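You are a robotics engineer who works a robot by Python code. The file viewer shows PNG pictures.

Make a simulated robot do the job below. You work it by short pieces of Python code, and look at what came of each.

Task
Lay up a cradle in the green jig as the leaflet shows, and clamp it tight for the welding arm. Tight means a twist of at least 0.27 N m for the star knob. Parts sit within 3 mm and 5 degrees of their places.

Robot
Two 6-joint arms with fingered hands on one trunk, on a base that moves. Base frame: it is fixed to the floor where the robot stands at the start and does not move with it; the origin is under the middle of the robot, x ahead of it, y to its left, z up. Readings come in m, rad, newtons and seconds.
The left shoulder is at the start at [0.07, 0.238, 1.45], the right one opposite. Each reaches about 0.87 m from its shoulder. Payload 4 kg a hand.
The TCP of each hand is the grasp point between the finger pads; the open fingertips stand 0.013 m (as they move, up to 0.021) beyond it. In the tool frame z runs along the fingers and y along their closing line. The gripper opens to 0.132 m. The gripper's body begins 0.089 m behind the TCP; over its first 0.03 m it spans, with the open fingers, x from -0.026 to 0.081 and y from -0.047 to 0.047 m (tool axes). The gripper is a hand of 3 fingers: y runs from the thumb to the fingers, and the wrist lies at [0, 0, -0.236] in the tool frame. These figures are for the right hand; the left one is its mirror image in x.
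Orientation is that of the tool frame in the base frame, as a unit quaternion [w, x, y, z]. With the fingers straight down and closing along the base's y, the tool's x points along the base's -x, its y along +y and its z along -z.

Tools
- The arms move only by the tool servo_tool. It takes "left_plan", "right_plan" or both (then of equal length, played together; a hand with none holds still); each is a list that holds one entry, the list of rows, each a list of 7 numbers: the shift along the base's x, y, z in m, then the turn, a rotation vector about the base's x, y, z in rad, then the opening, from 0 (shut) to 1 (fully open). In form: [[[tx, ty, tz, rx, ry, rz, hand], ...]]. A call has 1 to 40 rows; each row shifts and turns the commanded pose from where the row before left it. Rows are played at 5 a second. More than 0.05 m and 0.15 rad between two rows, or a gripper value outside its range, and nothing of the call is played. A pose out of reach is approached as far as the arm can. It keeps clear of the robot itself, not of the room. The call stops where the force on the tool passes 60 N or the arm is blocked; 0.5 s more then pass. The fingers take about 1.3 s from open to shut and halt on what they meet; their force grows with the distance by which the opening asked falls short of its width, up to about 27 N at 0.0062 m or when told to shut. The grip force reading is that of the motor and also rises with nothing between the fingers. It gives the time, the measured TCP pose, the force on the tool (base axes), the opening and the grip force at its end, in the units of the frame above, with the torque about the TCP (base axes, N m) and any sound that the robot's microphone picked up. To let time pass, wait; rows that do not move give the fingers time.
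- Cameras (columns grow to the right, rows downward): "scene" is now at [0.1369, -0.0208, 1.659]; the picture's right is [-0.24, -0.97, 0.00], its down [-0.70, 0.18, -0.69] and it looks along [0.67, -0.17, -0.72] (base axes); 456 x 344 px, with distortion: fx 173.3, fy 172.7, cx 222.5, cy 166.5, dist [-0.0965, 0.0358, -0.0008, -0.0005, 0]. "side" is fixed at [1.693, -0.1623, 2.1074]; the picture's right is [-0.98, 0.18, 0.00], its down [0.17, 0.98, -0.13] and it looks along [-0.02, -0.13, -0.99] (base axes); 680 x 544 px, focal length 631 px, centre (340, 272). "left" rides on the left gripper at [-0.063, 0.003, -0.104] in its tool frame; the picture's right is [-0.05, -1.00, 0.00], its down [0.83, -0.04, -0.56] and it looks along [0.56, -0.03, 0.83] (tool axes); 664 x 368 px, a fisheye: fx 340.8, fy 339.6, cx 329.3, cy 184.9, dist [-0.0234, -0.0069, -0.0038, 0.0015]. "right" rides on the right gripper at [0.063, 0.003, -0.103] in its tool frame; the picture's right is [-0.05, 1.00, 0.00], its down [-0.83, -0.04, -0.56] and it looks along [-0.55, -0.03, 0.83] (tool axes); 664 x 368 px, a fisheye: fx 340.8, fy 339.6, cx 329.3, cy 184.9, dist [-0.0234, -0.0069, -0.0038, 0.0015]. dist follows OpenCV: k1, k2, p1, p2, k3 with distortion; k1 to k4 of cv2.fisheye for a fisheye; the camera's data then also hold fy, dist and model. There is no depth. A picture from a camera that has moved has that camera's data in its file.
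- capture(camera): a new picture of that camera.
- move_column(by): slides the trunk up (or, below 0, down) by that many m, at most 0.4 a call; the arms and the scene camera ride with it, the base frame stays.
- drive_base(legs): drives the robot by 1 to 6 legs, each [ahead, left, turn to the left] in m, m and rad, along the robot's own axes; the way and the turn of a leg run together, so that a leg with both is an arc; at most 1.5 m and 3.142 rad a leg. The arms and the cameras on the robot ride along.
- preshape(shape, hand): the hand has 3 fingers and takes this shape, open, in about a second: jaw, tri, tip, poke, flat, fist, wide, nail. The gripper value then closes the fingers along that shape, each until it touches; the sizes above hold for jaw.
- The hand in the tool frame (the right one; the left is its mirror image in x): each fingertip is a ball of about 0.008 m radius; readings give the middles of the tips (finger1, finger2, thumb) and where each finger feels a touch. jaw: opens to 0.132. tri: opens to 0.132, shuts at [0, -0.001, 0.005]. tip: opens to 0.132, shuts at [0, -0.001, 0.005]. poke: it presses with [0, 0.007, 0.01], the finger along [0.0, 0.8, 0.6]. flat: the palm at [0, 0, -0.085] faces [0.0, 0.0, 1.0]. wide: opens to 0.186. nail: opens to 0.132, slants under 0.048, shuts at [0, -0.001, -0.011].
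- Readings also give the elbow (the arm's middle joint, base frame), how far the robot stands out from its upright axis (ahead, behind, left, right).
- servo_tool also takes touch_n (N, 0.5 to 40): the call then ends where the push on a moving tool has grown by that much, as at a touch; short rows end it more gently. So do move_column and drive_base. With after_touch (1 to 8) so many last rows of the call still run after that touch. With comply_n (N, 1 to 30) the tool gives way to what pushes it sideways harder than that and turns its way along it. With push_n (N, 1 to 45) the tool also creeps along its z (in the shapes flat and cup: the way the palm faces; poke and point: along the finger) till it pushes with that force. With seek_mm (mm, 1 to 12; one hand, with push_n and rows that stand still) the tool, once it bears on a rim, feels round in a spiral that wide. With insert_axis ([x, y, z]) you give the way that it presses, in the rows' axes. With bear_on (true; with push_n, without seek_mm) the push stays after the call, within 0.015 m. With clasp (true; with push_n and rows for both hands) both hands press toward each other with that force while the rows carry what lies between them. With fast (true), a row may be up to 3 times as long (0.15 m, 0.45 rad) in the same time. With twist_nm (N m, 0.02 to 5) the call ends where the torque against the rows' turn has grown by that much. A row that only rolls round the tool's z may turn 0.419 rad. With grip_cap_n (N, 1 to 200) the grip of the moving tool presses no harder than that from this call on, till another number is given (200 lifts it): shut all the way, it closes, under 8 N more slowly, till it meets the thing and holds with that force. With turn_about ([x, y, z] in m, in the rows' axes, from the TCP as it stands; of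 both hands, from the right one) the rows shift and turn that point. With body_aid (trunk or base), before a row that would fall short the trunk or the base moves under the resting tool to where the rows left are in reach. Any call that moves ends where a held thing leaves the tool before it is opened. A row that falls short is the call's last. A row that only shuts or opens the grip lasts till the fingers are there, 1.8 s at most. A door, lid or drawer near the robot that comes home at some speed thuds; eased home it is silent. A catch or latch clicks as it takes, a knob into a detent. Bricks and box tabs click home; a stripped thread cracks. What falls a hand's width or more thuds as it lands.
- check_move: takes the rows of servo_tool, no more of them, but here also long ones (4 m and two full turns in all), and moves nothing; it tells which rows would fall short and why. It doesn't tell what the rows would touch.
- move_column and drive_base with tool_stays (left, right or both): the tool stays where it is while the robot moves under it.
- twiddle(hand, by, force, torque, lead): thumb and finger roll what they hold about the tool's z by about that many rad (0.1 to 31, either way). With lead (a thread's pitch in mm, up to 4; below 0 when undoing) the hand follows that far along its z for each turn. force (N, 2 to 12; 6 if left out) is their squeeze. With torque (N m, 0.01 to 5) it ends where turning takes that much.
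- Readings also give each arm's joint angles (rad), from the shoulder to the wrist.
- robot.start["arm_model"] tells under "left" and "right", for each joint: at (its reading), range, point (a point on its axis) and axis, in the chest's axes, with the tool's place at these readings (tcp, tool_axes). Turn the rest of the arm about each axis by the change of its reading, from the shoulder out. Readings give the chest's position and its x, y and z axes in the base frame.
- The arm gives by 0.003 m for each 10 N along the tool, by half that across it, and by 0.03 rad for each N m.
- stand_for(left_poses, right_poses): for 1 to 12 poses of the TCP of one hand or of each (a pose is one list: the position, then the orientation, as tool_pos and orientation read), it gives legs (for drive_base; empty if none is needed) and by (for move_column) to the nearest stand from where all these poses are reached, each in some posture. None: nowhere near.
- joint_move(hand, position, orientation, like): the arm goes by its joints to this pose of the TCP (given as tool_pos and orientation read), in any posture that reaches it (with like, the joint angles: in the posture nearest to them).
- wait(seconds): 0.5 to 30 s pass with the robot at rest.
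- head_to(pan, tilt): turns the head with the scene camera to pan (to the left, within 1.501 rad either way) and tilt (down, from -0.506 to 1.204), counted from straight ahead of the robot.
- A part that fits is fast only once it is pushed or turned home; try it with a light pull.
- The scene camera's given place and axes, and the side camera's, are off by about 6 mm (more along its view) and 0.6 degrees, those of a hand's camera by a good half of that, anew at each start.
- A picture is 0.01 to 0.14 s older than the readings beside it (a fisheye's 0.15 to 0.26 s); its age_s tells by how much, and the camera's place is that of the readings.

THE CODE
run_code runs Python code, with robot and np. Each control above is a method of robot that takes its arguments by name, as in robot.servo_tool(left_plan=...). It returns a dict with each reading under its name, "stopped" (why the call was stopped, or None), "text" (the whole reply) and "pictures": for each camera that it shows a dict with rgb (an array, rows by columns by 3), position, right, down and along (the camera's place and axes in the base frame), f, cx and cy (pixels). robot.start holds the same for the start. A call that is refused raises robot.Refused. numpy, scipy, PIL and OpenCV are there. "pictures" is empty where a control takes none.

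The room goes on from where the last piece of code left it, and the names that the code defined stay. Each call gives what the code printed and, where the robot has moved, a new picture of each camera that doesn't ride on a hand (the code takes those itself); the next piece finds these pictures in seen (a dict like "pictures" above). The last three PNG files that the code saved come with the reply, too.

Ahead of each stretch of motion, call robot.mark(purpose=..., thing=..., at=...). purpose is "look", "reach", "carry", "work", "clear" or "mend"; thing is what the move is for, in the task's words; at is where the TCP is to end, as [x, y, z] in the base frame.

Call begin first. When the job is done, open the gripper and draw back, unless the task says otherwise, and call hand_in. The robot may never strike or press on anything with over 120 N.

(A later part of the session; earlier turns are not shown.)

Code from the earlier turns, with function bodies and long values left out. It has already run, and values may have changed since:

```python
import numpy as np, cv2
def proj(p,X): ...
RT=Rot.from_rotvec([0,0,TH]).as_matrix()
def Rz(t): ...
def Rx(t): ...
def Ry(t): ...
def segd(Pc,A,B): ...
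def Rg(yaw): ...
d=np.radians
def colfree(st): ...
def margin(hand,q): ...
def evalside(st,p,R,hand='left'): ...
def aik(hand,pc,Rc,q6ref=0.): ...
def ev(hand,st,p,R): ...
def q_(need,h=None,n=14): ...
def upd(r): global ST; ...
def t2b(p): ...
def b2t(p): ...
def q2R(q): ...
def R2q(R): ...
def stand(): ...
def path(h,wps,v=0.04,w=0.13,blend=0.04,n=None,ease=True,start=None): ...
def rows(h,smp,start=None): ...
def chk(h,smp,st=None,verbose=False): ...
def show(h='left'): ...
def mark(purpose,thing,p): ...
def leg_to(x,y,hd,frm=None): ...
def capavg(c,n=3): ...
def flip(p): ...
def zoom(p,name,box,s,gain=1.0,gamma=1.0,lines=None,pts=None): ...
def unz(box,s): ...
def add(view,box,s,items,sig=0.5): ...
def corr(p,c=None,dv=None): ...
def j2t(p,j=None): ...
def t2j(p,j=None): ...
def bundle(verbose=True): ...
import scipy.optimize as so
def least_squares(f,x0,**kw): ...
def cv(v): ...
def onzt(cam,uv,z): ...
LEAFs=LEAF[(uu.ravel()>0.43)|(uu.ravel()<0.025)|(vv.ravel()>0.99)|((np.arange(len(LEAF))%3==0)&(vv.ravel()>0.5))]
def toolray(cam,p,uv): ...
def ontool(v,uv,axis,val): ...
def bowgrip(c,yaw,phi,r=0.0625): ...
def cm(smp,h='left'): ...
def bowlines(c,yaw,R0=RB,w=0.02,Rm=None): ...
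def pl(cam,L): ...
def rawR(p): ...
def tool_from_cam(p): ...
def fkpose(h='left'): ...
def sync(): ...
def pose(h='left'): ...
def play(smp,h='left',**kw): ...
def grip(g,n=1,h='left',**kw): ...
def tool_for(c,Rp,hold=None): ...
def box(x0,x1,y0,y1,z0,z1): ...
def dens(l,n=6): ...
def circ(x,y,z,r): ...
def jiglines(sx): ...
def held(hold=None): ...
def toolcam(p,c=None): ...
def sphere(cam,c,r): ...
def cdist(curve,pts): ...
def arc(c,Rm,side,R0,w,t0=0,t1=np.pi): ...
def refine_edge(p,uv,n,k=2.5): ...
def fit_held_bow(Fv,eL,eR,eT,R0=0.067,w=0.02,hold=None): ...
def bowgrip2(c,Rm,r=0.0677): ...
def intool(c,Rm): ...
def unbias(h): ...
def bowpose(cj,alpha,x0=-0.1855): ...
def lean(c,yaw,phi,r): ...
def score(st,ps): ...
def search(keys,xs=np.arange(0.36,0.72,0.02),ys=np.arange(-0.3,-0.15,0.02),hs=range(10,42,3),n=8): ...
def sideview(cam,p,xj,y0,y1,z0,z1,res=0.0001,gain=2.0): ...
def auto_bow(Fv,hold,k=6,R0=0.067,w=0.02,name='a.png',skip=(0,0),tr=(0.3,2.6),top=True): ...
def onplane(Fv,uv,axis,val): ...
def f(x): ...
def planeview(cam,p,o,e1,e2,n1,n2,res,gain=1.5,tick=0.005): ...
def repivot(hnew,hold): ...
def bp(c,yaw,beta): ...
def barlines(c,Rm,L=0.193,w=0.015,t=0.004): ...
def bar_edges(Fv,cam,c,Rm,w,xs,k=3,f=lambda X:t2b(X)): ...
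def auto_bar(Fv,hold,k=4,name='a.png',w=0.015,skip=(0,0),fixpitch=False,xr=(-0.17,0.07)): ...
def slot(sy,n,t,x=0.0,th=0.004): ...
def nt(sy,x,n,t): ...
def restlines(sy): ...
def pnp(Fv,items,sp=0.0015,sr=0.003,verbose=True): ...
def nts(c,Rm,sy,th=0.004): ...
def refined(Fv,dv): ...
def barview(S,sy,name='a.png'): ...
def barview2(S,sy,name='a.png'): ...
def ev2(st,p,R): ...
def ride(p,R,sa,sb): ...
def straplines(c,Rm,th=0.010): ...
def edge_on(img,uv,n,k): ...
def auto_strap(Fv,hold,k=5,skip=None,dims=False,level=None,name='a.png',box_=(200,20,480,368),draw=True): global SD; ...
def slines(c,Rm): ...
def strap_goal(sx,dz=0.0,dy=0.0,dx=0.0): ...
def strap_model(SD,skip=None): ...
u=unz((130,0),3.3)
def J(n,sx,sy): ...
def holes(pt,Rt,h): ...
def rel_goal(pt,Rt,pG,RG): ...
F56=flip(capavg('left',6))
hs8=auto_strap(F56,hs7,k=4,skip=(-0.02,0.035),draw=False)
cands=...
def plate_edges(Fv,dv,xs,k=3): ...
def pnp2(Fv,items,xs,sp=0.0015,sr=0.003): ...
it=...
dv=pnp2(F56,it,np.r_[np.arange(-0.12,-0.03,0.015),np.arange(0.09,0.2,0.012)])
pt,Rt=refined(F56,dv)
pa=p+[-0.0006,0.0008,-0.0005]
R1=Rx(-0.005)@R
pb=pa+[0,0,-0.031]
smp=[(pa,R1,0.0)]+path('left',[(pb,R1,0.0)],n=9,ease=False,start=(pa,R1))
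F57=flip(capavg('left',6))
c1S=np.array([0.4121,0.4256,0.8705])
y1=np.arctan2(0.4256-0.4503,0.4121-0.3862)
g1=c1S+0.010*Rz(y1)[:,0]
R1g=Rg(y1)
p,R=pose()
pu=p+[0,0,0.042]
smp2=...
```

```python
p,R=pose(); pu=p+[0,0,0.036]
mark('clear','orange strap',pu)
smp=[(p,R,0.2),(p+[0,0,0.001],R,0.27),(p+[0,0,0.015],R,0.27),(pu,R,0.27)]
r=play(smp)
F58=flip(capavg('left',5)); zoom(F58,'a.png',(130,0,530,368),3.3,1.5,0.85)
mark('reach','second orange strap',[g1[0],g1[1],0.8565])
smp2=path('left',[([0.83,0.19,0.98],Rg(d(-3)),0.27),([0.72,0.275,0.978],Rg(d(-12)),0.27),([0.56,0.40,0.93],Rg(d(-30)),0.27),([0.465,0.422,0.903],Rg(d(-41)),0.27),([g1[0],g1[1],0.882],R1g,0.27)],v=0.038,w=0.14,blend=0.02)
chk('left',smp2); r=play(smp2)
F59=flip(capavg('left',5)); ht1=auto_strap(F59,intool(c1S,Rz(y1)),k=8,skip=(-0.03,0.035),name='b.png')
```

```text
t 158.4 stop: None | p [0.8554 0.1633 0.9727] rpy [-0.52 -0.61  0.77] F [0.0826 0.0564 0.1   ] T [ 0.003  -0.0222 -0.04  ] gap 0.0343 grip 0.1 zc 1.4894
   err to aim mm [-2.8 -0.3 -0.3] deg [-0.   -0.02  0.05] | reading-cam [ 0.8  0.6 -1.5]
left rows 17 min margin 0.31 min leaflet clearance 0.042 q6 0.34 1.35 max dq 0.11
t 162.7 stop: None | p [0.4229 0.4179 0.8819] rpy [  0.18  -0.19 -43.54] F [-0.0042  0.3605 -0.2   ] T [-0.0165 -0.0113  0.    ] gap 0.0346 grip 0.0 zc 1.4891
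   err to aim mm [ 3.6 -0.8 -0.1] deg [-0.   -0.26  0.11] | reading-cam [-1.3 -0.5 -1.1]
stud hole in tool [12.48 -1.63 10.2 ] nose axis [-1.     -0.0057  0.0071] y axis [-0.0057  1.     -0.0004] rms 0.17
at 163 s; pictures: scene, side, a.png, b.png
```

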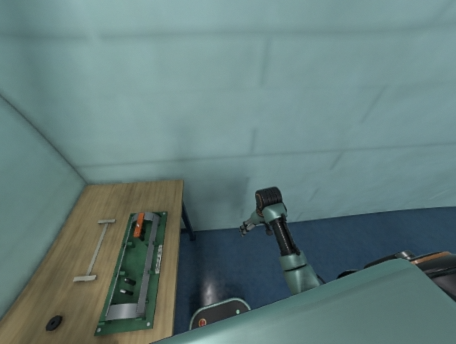

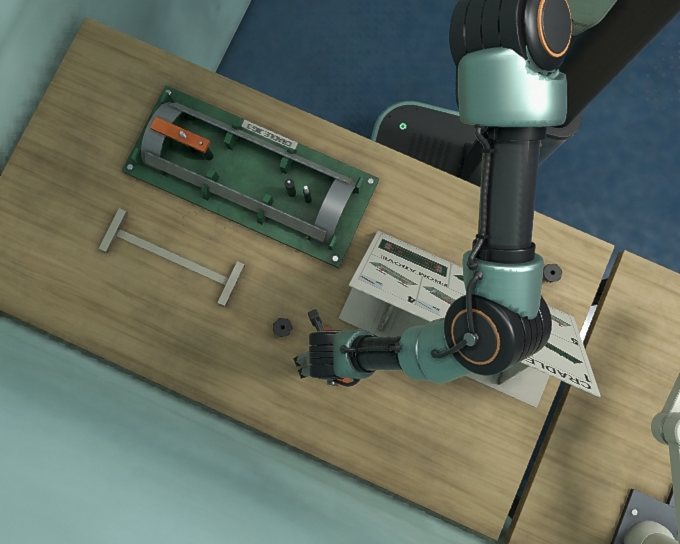

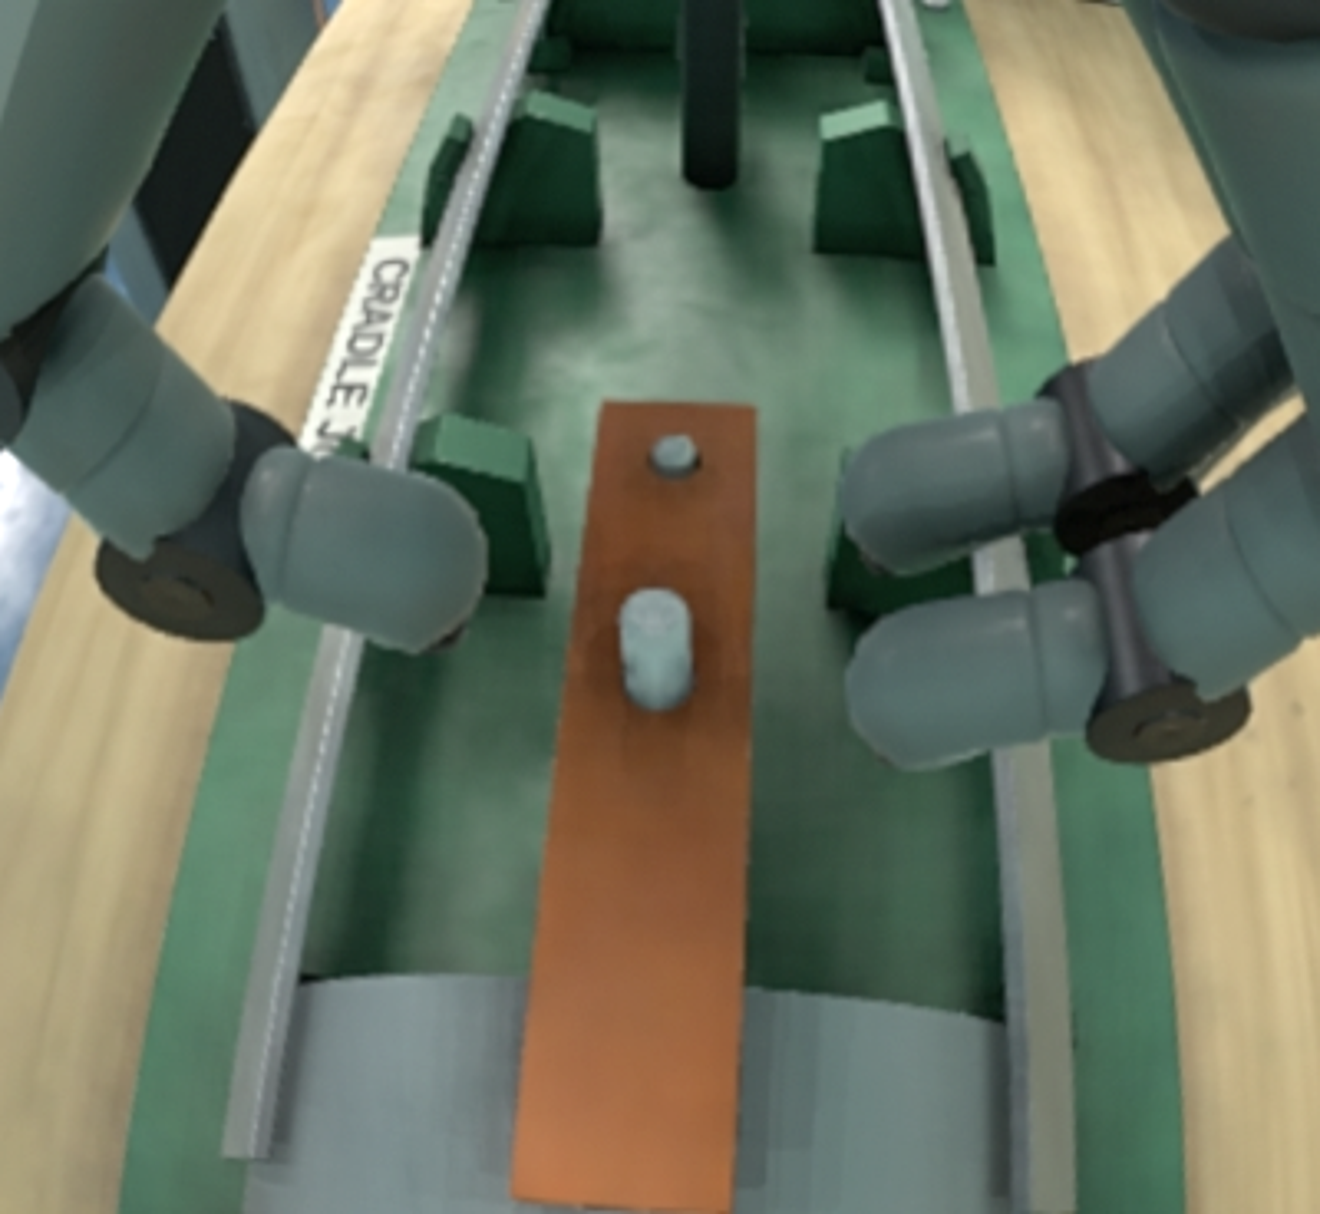

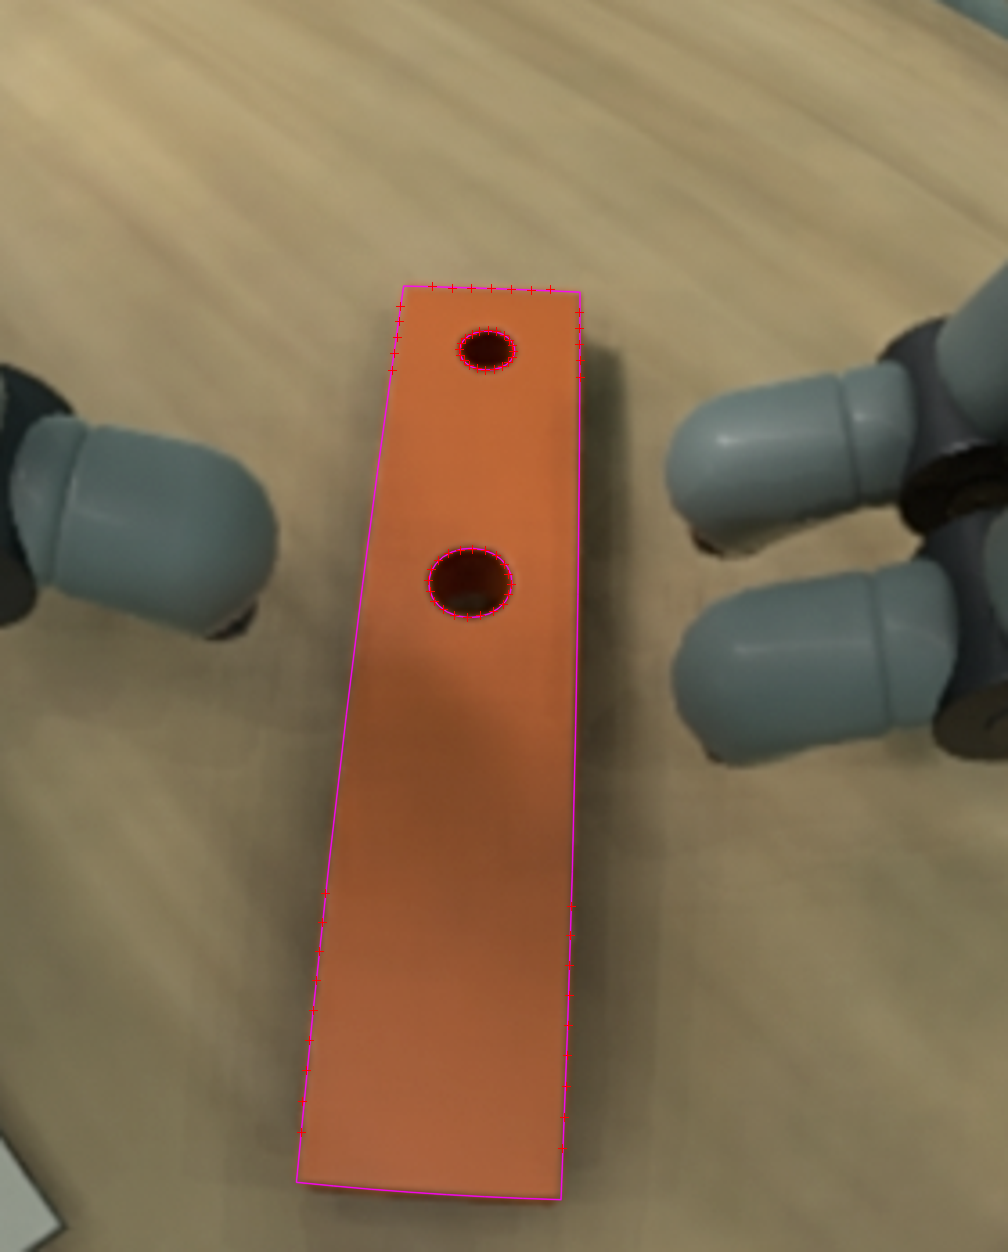

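```python
p,R=pose(); R1=Rg(y1+0.001)
pa=p+R@[0.002,-0.0004,0]+[0,0,-0.018]; pb=pa+[0,0,-0.010]
smp=path('left',[(pa,R1,0.27)],n=4,ease=False)+path('left',[(pb,R1,0.27)],n=5,ease=False,start=(pa,R1))
r=play(smp,touch_n=2.5)
F60=flip(capavg('left',4)); p2,R2=pose(); h_=(R2.T@(p+R@ht1[0]-p2),R2.T@R@ht1[1])
ht2=auto_strap(F60,h_,k=7,skip=(-0.02,0.035),draw=False)
assert ht2[0][2]<-0.0128 and abs(ht2[0][1]+0.001)<0.0025
r=grip(0.0,n=1,grip_cap_n=16,push_n=3)
F61=flip(capavg('left',4)); ht3=auto_strap(F61,ht2,k=6,skip=(-0.02,0.035),draw=False)
assert ht3[0][2]<-0.013
HOLD=ht3; pG,RG_=tool_for(*strap_goal(-1)); print(pG)
mark('carry','second orange strap',pG)
p,R=pose(); smp=path('left',[(p+[0.003,0,0.030],R,0.0)],n=4,ease=False); r=play(smp)
F62=flip(capavg('left',5)); ht4=auto_strap(F62,ht3,k=6,skip=(-0.02,0.035))
```

```text
t 165.0 stop: stopped in row 9 (left hand): the force on the tool changed by as much as was asked; the commanded pose now lies on the row's line, as far along as the tool got | p [0.4181 0.4222 0.8563] rpy [ -0.21   0.17 -43.5 ] F [-0.326  -0.5863  1.6   ] T [ 0.0278 -0.0052 -0.02  ] gap 0.0355 grip 0.2 zc 1.4891
   err to aim mm [-3.1  3.2  2.4] deg [-0.04  0.27  0.09] | reading-cam [-0.6 -2.6  1.4]
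    ['left_touch: [[-0.012, 0.0213, -0.0027], -, -]', "stopped in row 9 (left hand): the force on the tool changed by as much as was asked; the commanded pose now lies on the row's line, as far along as the tool got"]
stud hole in tool [  9.05  -0.14 -13.27] nose axis [-1.     -0.006   0.0003] y axis [-0.006   0.9999 -0.0092] rms 0.17
t 167.0 stop: None | p [0.4181 0.4203 0.8564] rpy [ -0.26   0.14 -43.42] F [-1.3857 -0.0994  4.4   ] T [-0.033  -0.0226 -0.03  ] gap 0.0203 grip 15.9 zc 1.4883
   tips [[-0.0116, 0.0178, -0.0121], [0.012, 0.0167, -0.0127], [0.0005, -0.019, -0.013]]
    ['left_touch: [[-0.011, 0.0121, -0.0103], [0.0121, 0.012, -0.0111], [-0.0002, -0.0129, -0.0115]]']
stud hole in tool [  9.2   -1.12 -14.3 ] nose axis [-1.     -0.0065  0.0004] y axis [-0.0065  1.     -0.0051] rms 0.14
[0.5835 0.159  0.9358]
t 168.3 stop: None | p [0.4225 0.4185 0.8844] rpy [ -0.23   0.13 -43.48] F [-0.1651 -0.1129 -2.1   ] T [0.0052 0.0278 0.02  ] gap 0.0196 grip 16.4 zc 1.4896
   err to aim mm [ 1.4 -1.8 -2. ] deg [ 0.01 -0.02 -0.06] | reading-cam [-0.8  0.5  1.3]
    ['left_touch: [[-0.0108, 0.0107, -0.0112], [0.0118, 0.0121, -0.0112], [-0.0002, -0.0122, -0.0132]]']
stud hole in tool [  9.22  -1.13 -13.8 ] nose axis [-1.     -0.0049  0.0049] y axis [-0.0049  1.     -0.0028] rms 0.35
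at 168 s; pictures: scene, side, a.png
```

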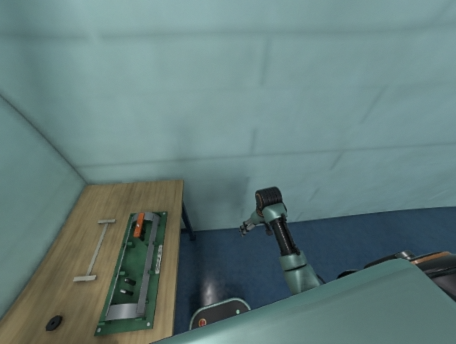

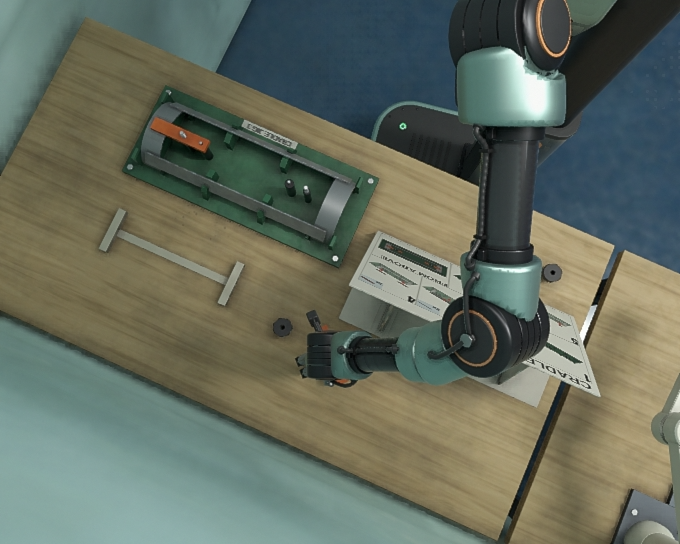

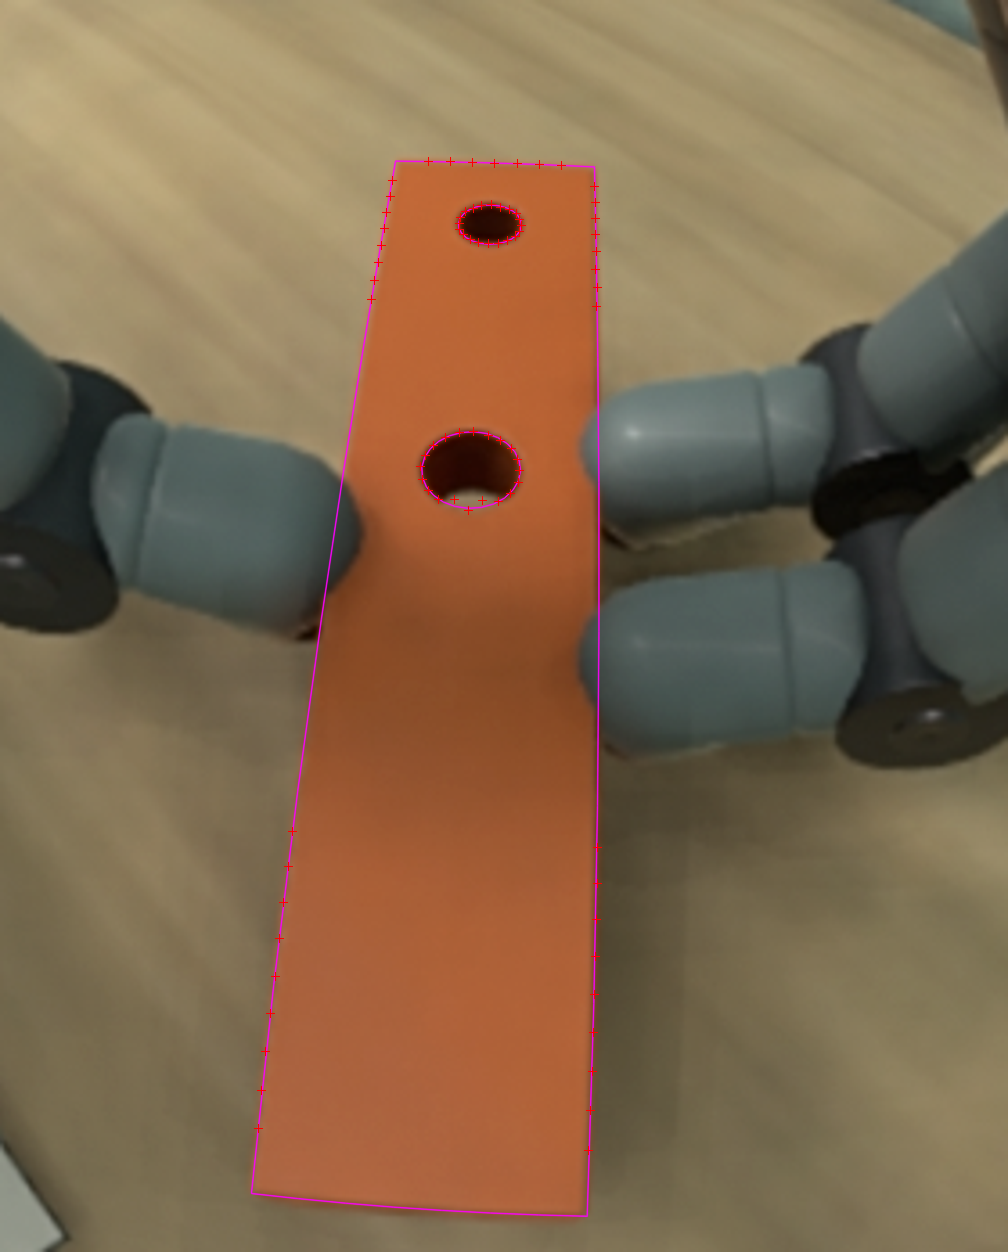

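```python
HOLD=ht4
pV,RV=tool_for(*strap_goal(-1,dz=0.032)); print(pV)
smp=path('left',[([0.50,0.425,0.917],Rg(d(-52)),0.0),([0.58,0.365,0.955],Rg(d(-85)),0.0),([0.60,0.26,0.982],Rg(d(-140)),0.0),(pV+[0.002,0.012,0.008],Rg(d(-177)),0.0),(pV,RV,0.0)],v=0.034,w=0.125,blend=0.04)
chk('left',smp); cm(smp)
camcl=min(np.linalg.norm(LEAFs-(p_+R_@q),axis=1).min() for p_,R_,g in smp for q in([-0.1,0,-0.11],[-0.1,0,-0.15],[-0.06,0,0])); print('camera/nose clearance',camcl)
assert camcl>0.045
r=play(smp)
F63=flip(capavg('left',6)); ht5=auto_strap(F63,ht4,k=4,skip=(-0.02,0.035),draw=False)
zoom(F63,'a.png',(130,0,530,368),3.3,1.5,0.85)
zoom(F63,'b.png',(130,0,530,368),3.3,1.5,0.85,pts=proj(corr(F63),t2b(j2t(np.array(cands)))))
holes(*pose(),ht5)
```

```text
[0.5834 0.159  0.9683]
left rows 23 min margin 0.39 min leaflet clearance 0.061 q6 -1.5 0.36 max dq 0.13
every row is in reach
camera/nose clearance 0.0976381521767783
t 173.5 stop: None | p [0.581  0.1599 0.968 ] rpy [   0.4    -0.25 -179.35] F [-0.3302 -0.2257 -2.1   ] T [ 0.0226 -0.033  -0.01  ] gap 0.0196 grip 15.9 zc 1.4888
   err to aim mm [-2.4  1.  -0.3] deg [-0.57 -0.03 -0.01] | reading-cam [-0.3 -0.5  0.2]
    ['left_touch: [[-0.0112, 0.0109, -0.011], [0.0116, 0.0114, -0.0114], [-0.0001, -0.0136, -0.0114]]']
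stud hole in tool [  8.72  -1.05 -13.91] nose axis [-1.     -0.0052  0.0082] y axis [-0.0052  1.     -0.0023] rms 0.17
  stud hole underside [-130.8    0.9   99.3] heel hole underside [-94.8   0.9  99.5] nose [-187.8    1.    99.1] roll 0.009
at 173 s; pictures: scene, side, a.png, b.png
```

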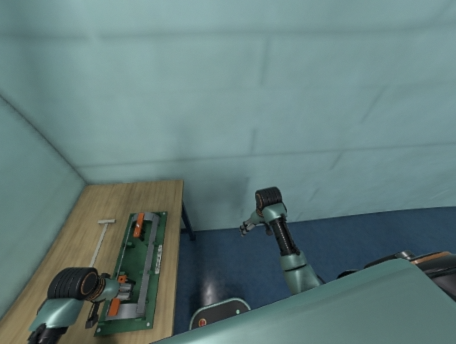

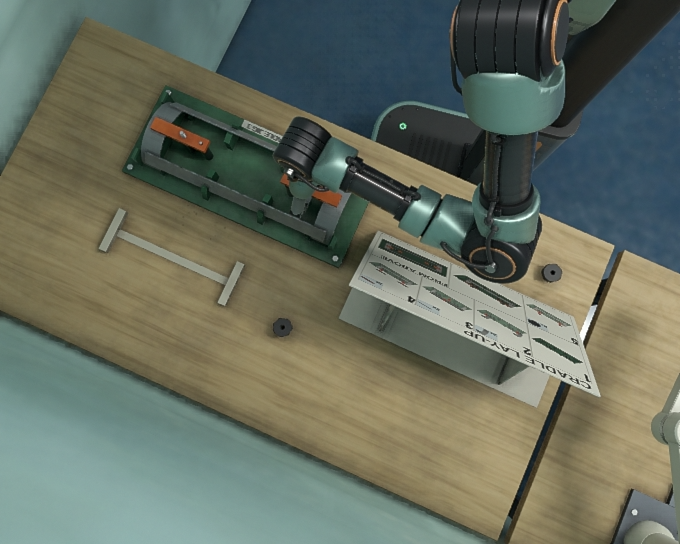

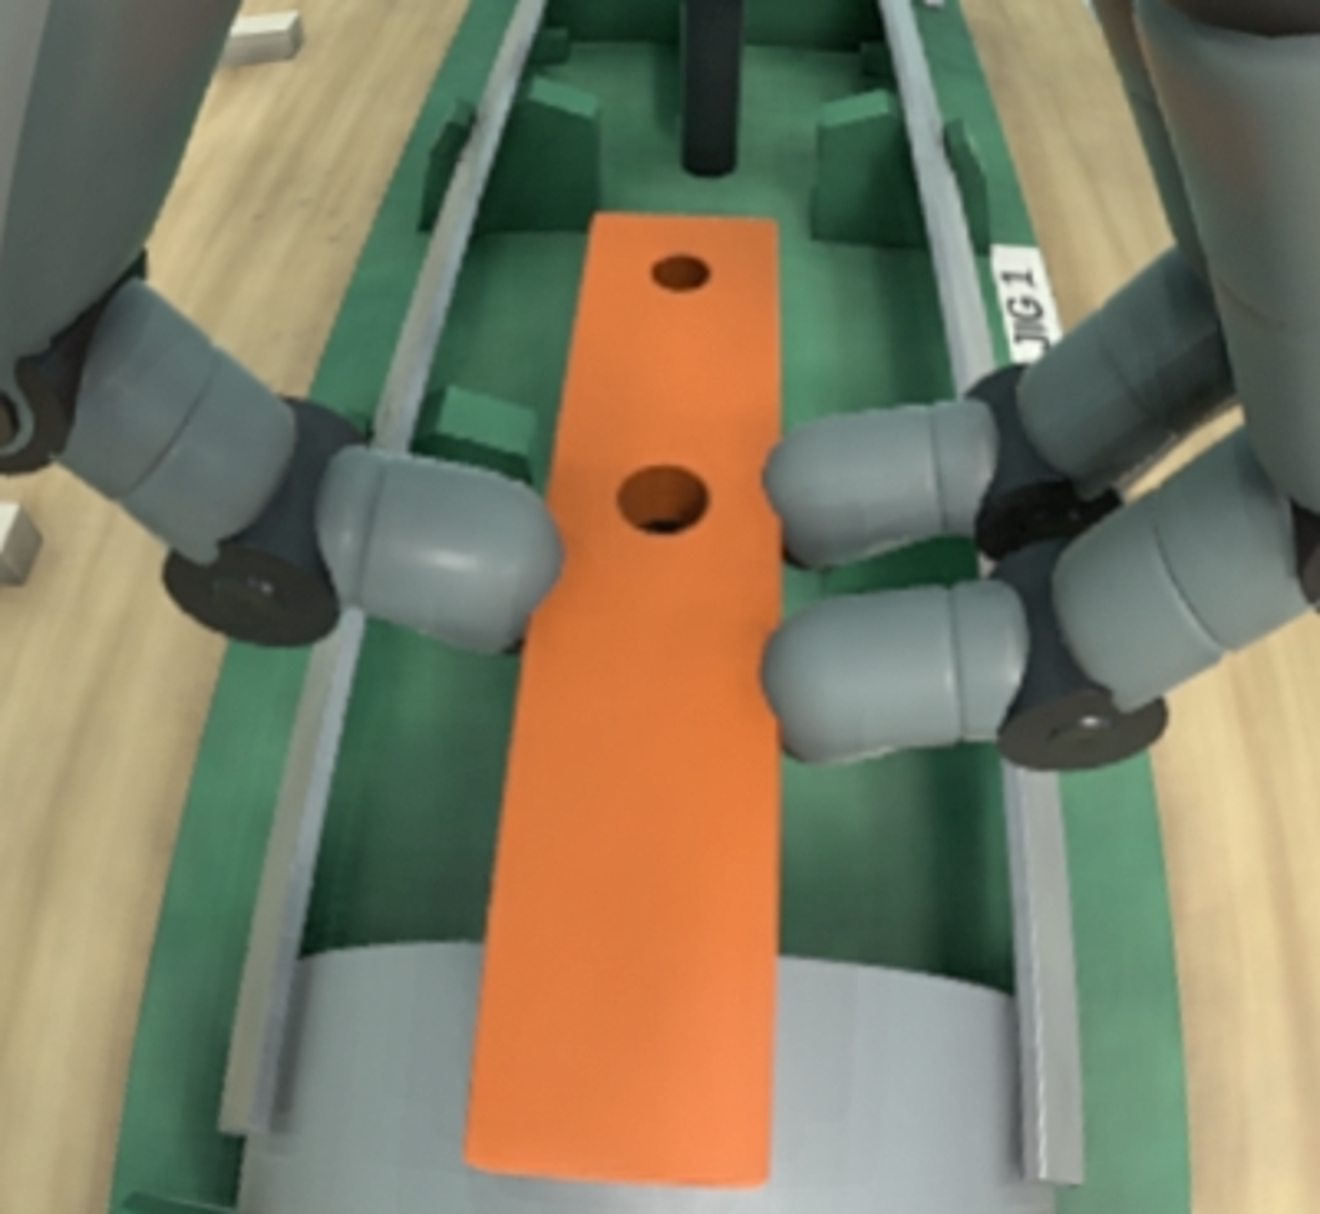

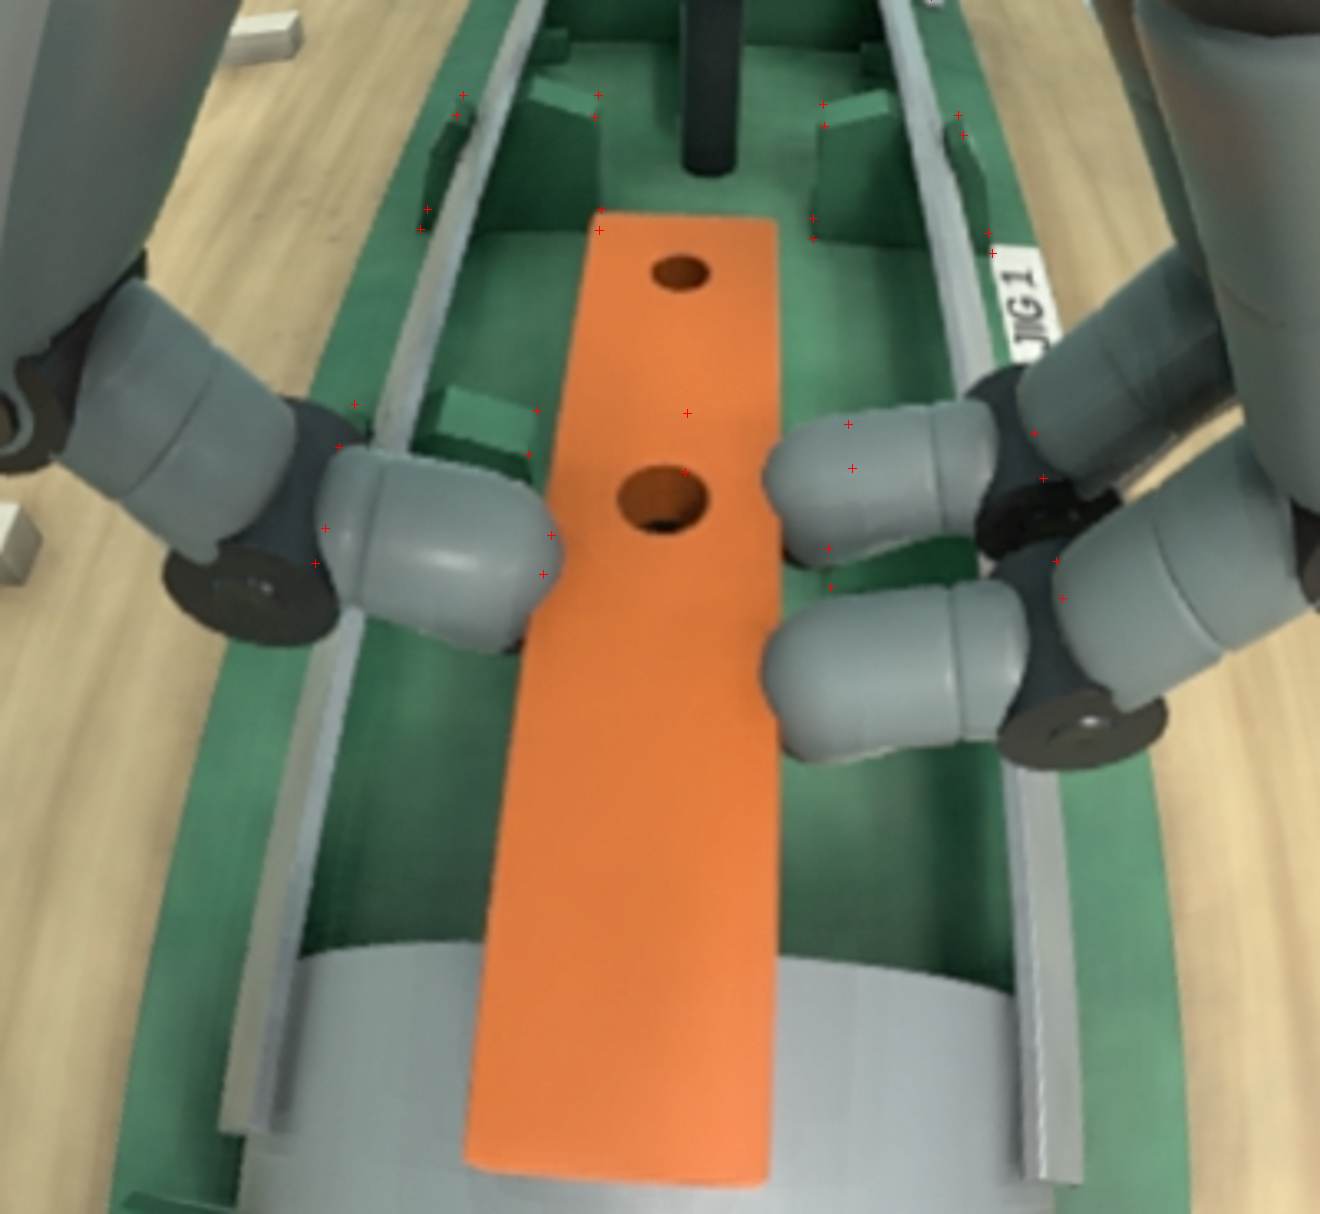

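```python
it=[(J('rto',1,1),u(598,96)),(J('rti',1,1),u(595,118)),(J('rto',1,-1),u(818,104)),(J('rti',1,-1),u(819,127)),(J('rbi',1,-1),u(811,239)),(J('rei',1,1),u(419,231)),(J('rti',-1,1),u(535,410)),(J('rto',-1,1),u(526,455)),(J('rbo',-1,-1),u(828,590))]
dv=pnp2(F63,it,-np.r_[np.arange(-0.12,-0.03,0.015),np.arange(0.09,0.2,0.012)]); pt,Rt=refined(F63,dv); holes(pt,Rt,ht5)
zoom(F63,'a.png',(230,10,450,190),6,1.8,0.85,pts=proj(corr(F63,dv=dv),t2b(j2t(np.array(cands)))))
```

```text
dp mm [-0.5 -0.7  0.7] dr [1.7 0.2 0.3] half width 0.0992 pt res [-0.3  0.2 -0.6  0.   0.8  0.3  1.  -0.   0.2  0.3  0.2 -0.1  0.   0.4  0.1 -0.1  0.1 -0.9] edges 27 rms 0.12
  stud hole underside [-131.3    0.2  100. ] heel hole underside [-95.3   0.2 100.1] nose [-188.3    0.2   99.8] roll 0.008
at 173 s; pictures: a.png
```

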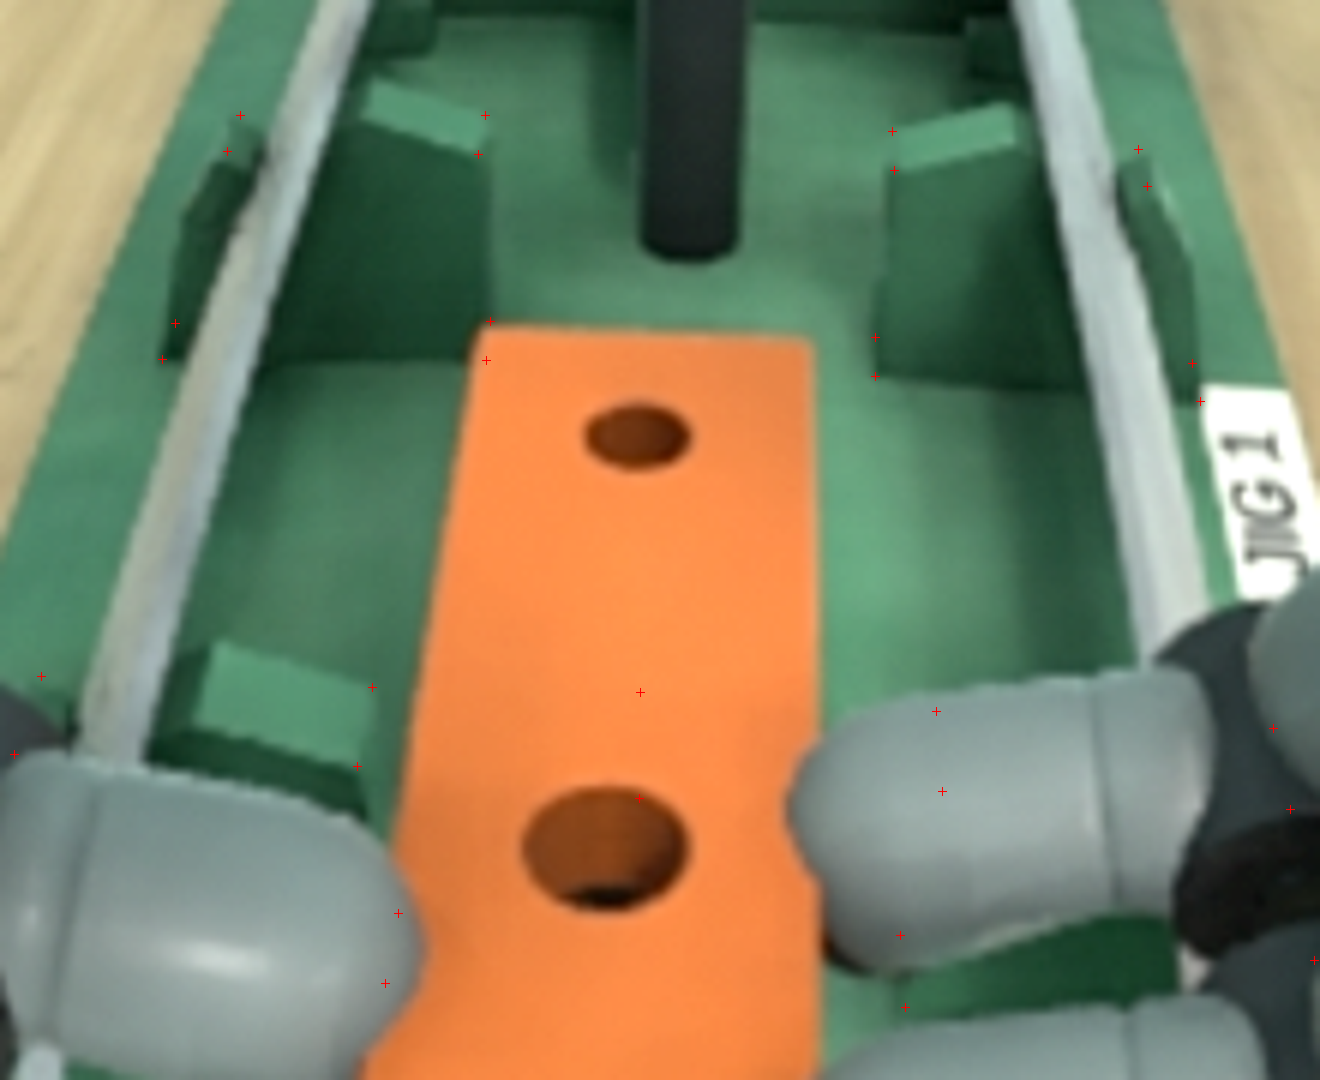

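```python
p,R=pose(); R1=Rx(0.006)@R; pa=p+[0.0031,-0.0002,-0.002]; pb=pa+[0,0,-0.033]
smp=[(pa+[0,0,0.001],R1,0.0),(pa,R1,0.0)]+path('left',[(pb,R1,0.0)],n=9,ease=False,start=(pa,R1))
r=play(smp,touch_n=4)
F64=flip(capavg('left',6)); holes(*pose(),ht5)
zoom(F64,'a.png',(130,0,530,368),3.3,1.3,0.85)
```

```text
t 175.8 stop: stopped in row 9 (left hand): the force on the tool changed by as much as was asked; the commanded pose now lies on the row's line, as far along as the tool got | p [0.5864 0.1597 0.9473] rpy [  -0.09   -0.14 -179.44] F [-1.7378 -0.8247 -1.7   ] T [-0.0048 -0.0639 -0.05  ] gap 0.0192 grip 16.3 zc 1.4904
   err to aim mm [ 2.3 -0.1 14.3] deg [ 0.15 -0.1  -0.09] | reading-cam [-1.4 -0.7  0.2]
    ['left_touch: [[-0.0112, 0.0109, -0.0112], [0.0124, 0.0115, -0.0117], [0.0004, -0.0133, -0.0119]]', "stopped in row 9 (left hand): the force on the tool changed by as much as was asked; the commanded pose now lies on the row's line, as far along as the tool got"]
  stud hole underside [-125.5    0.6   78.7] heel hole underside [-89.5   0.5  78.9] nose [-182.4    0.7   78.4] roll 0.001
at 176 s; pictures: scene, side, a.png
```

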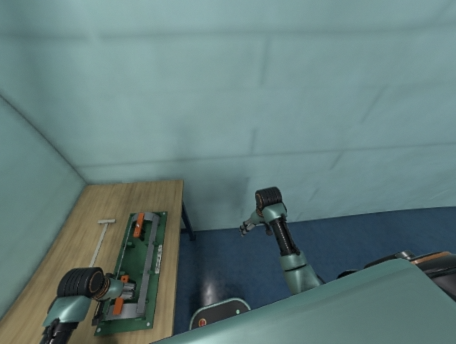

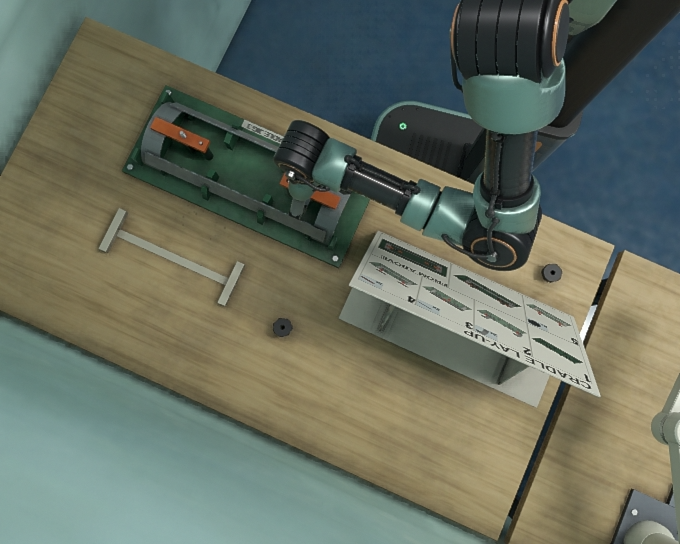

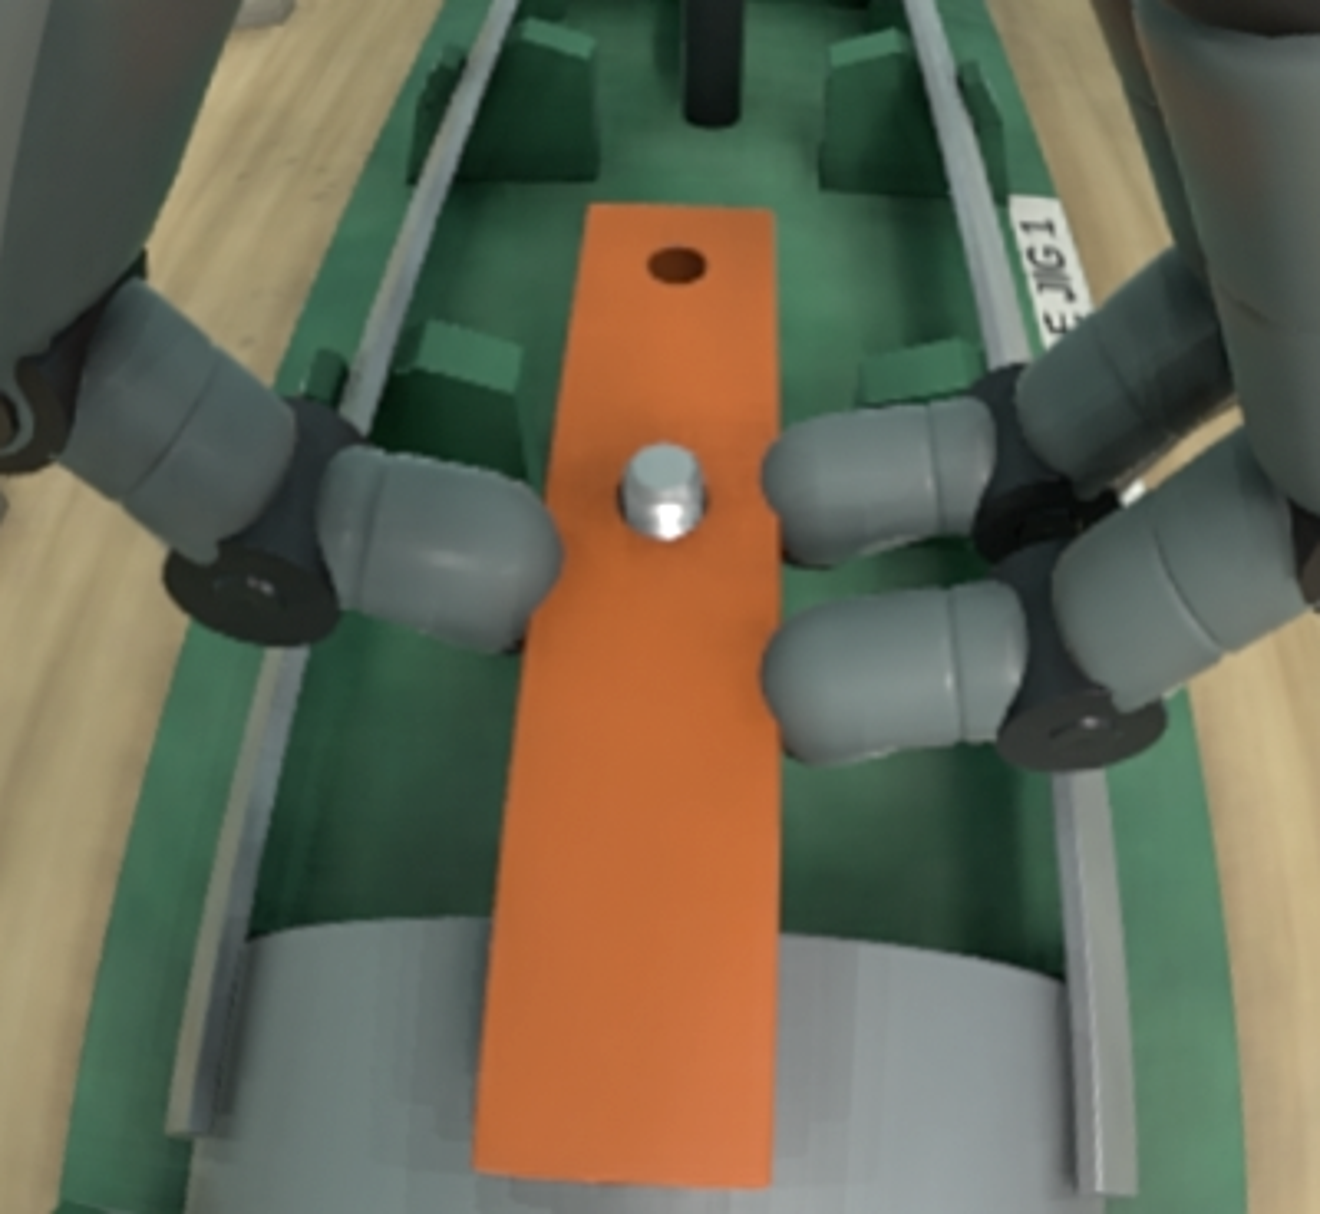

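```python
_sm1=strap_model
def auto_strap2(Fv,hold,**kw):
    # big hole is hidden by the stud: leave it out by moving its sample points onto the small hole
    global strap_model
    def sm(SD,skip=None):
        P,N=_sm1(SD,skip); P=P.copy();N=N.copy(); P[-40::2]=P[-39::2]; N[-40::2]=N[-39::2]; return P,N
    strap_model=sm
    try: return auto_strap(Fv,hold,**kw)
    finally: strap_model=_sm1
ht6=auto_strap2(F64,ht5,k=5,skip=(-0.02,0.035),name='b.png')
it=[(J('rto',1,1),u(596,38)),(J('rti',1,1),u(592,59)),(J('rto',1,-1),u(831,46)),(J('rti',1,-1),u(831,68)),(J('rbi',1,-1),u(821,189)),(J('rbi',1,1),u(597,180)),(J('rei',1,1),u(407,183)),(J('rti',-1,1),u(522,347)),(J('rto',-1,1),u(513,391)),(J('stud',-1,1),u(664,466))]
dv=pnp2(F64,it,-np.r_[np.arange(-0.12,-0.03,0.015),np.arange(0.09,0.2,0.012)]); pt,Rt=refined(F64,dv); holes(pt,Rt,ht6)
```

```text
stud hole in tool [  8.37  -1.2  -14.09] nose axis [-0.999   0.0023  0.0443] y axis [0.0026 1.     0.0056] rms 0.12
dp mm [-2.6 -0.5  0.1] dr [ 0.3 -0.2  2.8] half width 0.0992 pt res [-0.5  0.1 -0.6 -0.1 -0.5 -0.1  0.1 -0.5  0.  -0.1 -0.4  0.3  0.6 -0.   0.6 -0.1  0.2  0.   0.1  0.3] edges 27 rms 0.10
  stud hole underside [-128.     0.4   79. ] heel hole underside [-92.1   0.7  80.5] nose [-185.    -0.1   76.6] roll -0.007
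at 176 s; pictures: b.png
```

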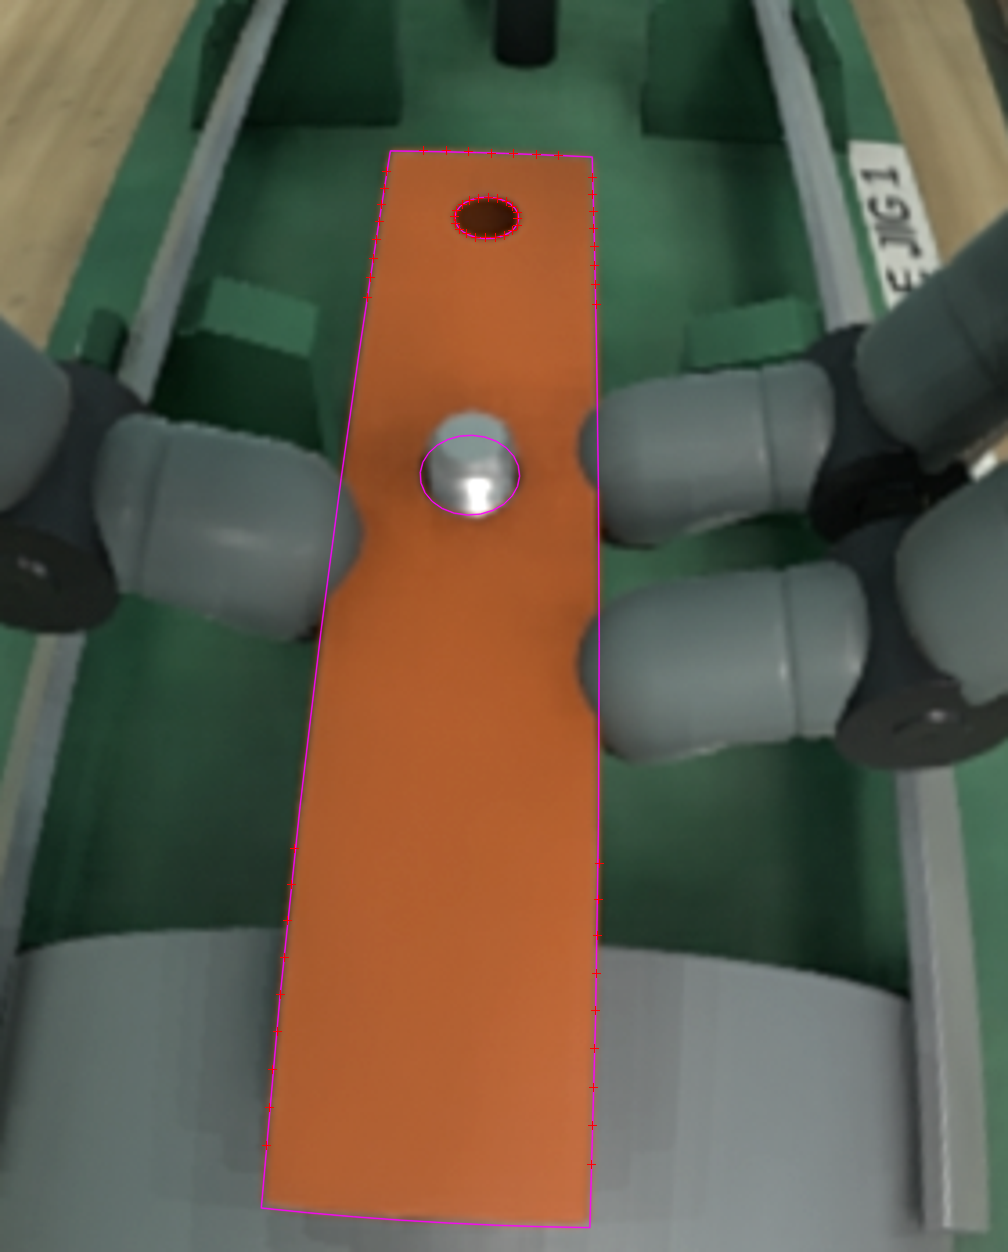

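```python
p,R=pose(); R1=Rz(-0.007)@Ry(0.025)@R; pa=p+[-0.0005,-0.0006,0.0002]; pb=pa+[0,0,-0.014]
smp=[(pa,R1,0.0),(pa,R1,0.0)]+path('left',[(pb,R1,0.0)],n=6,ease=False,start=(pa,R1))
r=play(smp,touch_n=4)
F65=flip(capavg('left',6)); ht7=auto_strap2(F65,ht6,k=5,skip=(-0.02,0.035),draw=False); holes(*pose(),ht7)
zoom(F65,'a.png',(130,0,530,368),3.3,1.3,0.85)
```

```text
t 178.2 stop: stopped in row 8 (left hand): the force on the tool changed by as much as was asked; the commanded pose now lies on the row's line, as far along as the tool got | p [0.5858 0.1591 0.9369] rpy [  -0.22   -1.7  -179.9 ] F [-0.6949  0.1306 -0.6   ] T [ 0.0143 -0.0387 -0.01  ] gap 0.0192 grip 15.6 zc 1.4884
   err to aim mm [-0.1 -0.   3.3] deg [ 0.11  0.12 -0.07] | reading-cam [-0.6 -1.  -0.6]
    ['left_touch: [[-0.0115, 0.0104, -0.0114], [0.0124, 0.0104, -0.0118], [0.0001, -0.0133, -0.0115]]', "stopped in row 8 (left hand): the force on the tool changed by as much as was asked; the commanded pose now lies on the row's line, as far along as the tool got"]
stud hole in tool [  7.78  -1.02 -14.38] nose axis [-0.9993 -0.0038  0.036 ] y axis [-0.0035  1.      0.0074] rms 0.54
  stud hole underside [-126.6   -0.    68.5] heel hole underside [-90.6  -0.3  68.7] nose [-183.6    0.5   68.1] roll -0.011
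at 178 s; pictures: scene, side, a.png
```

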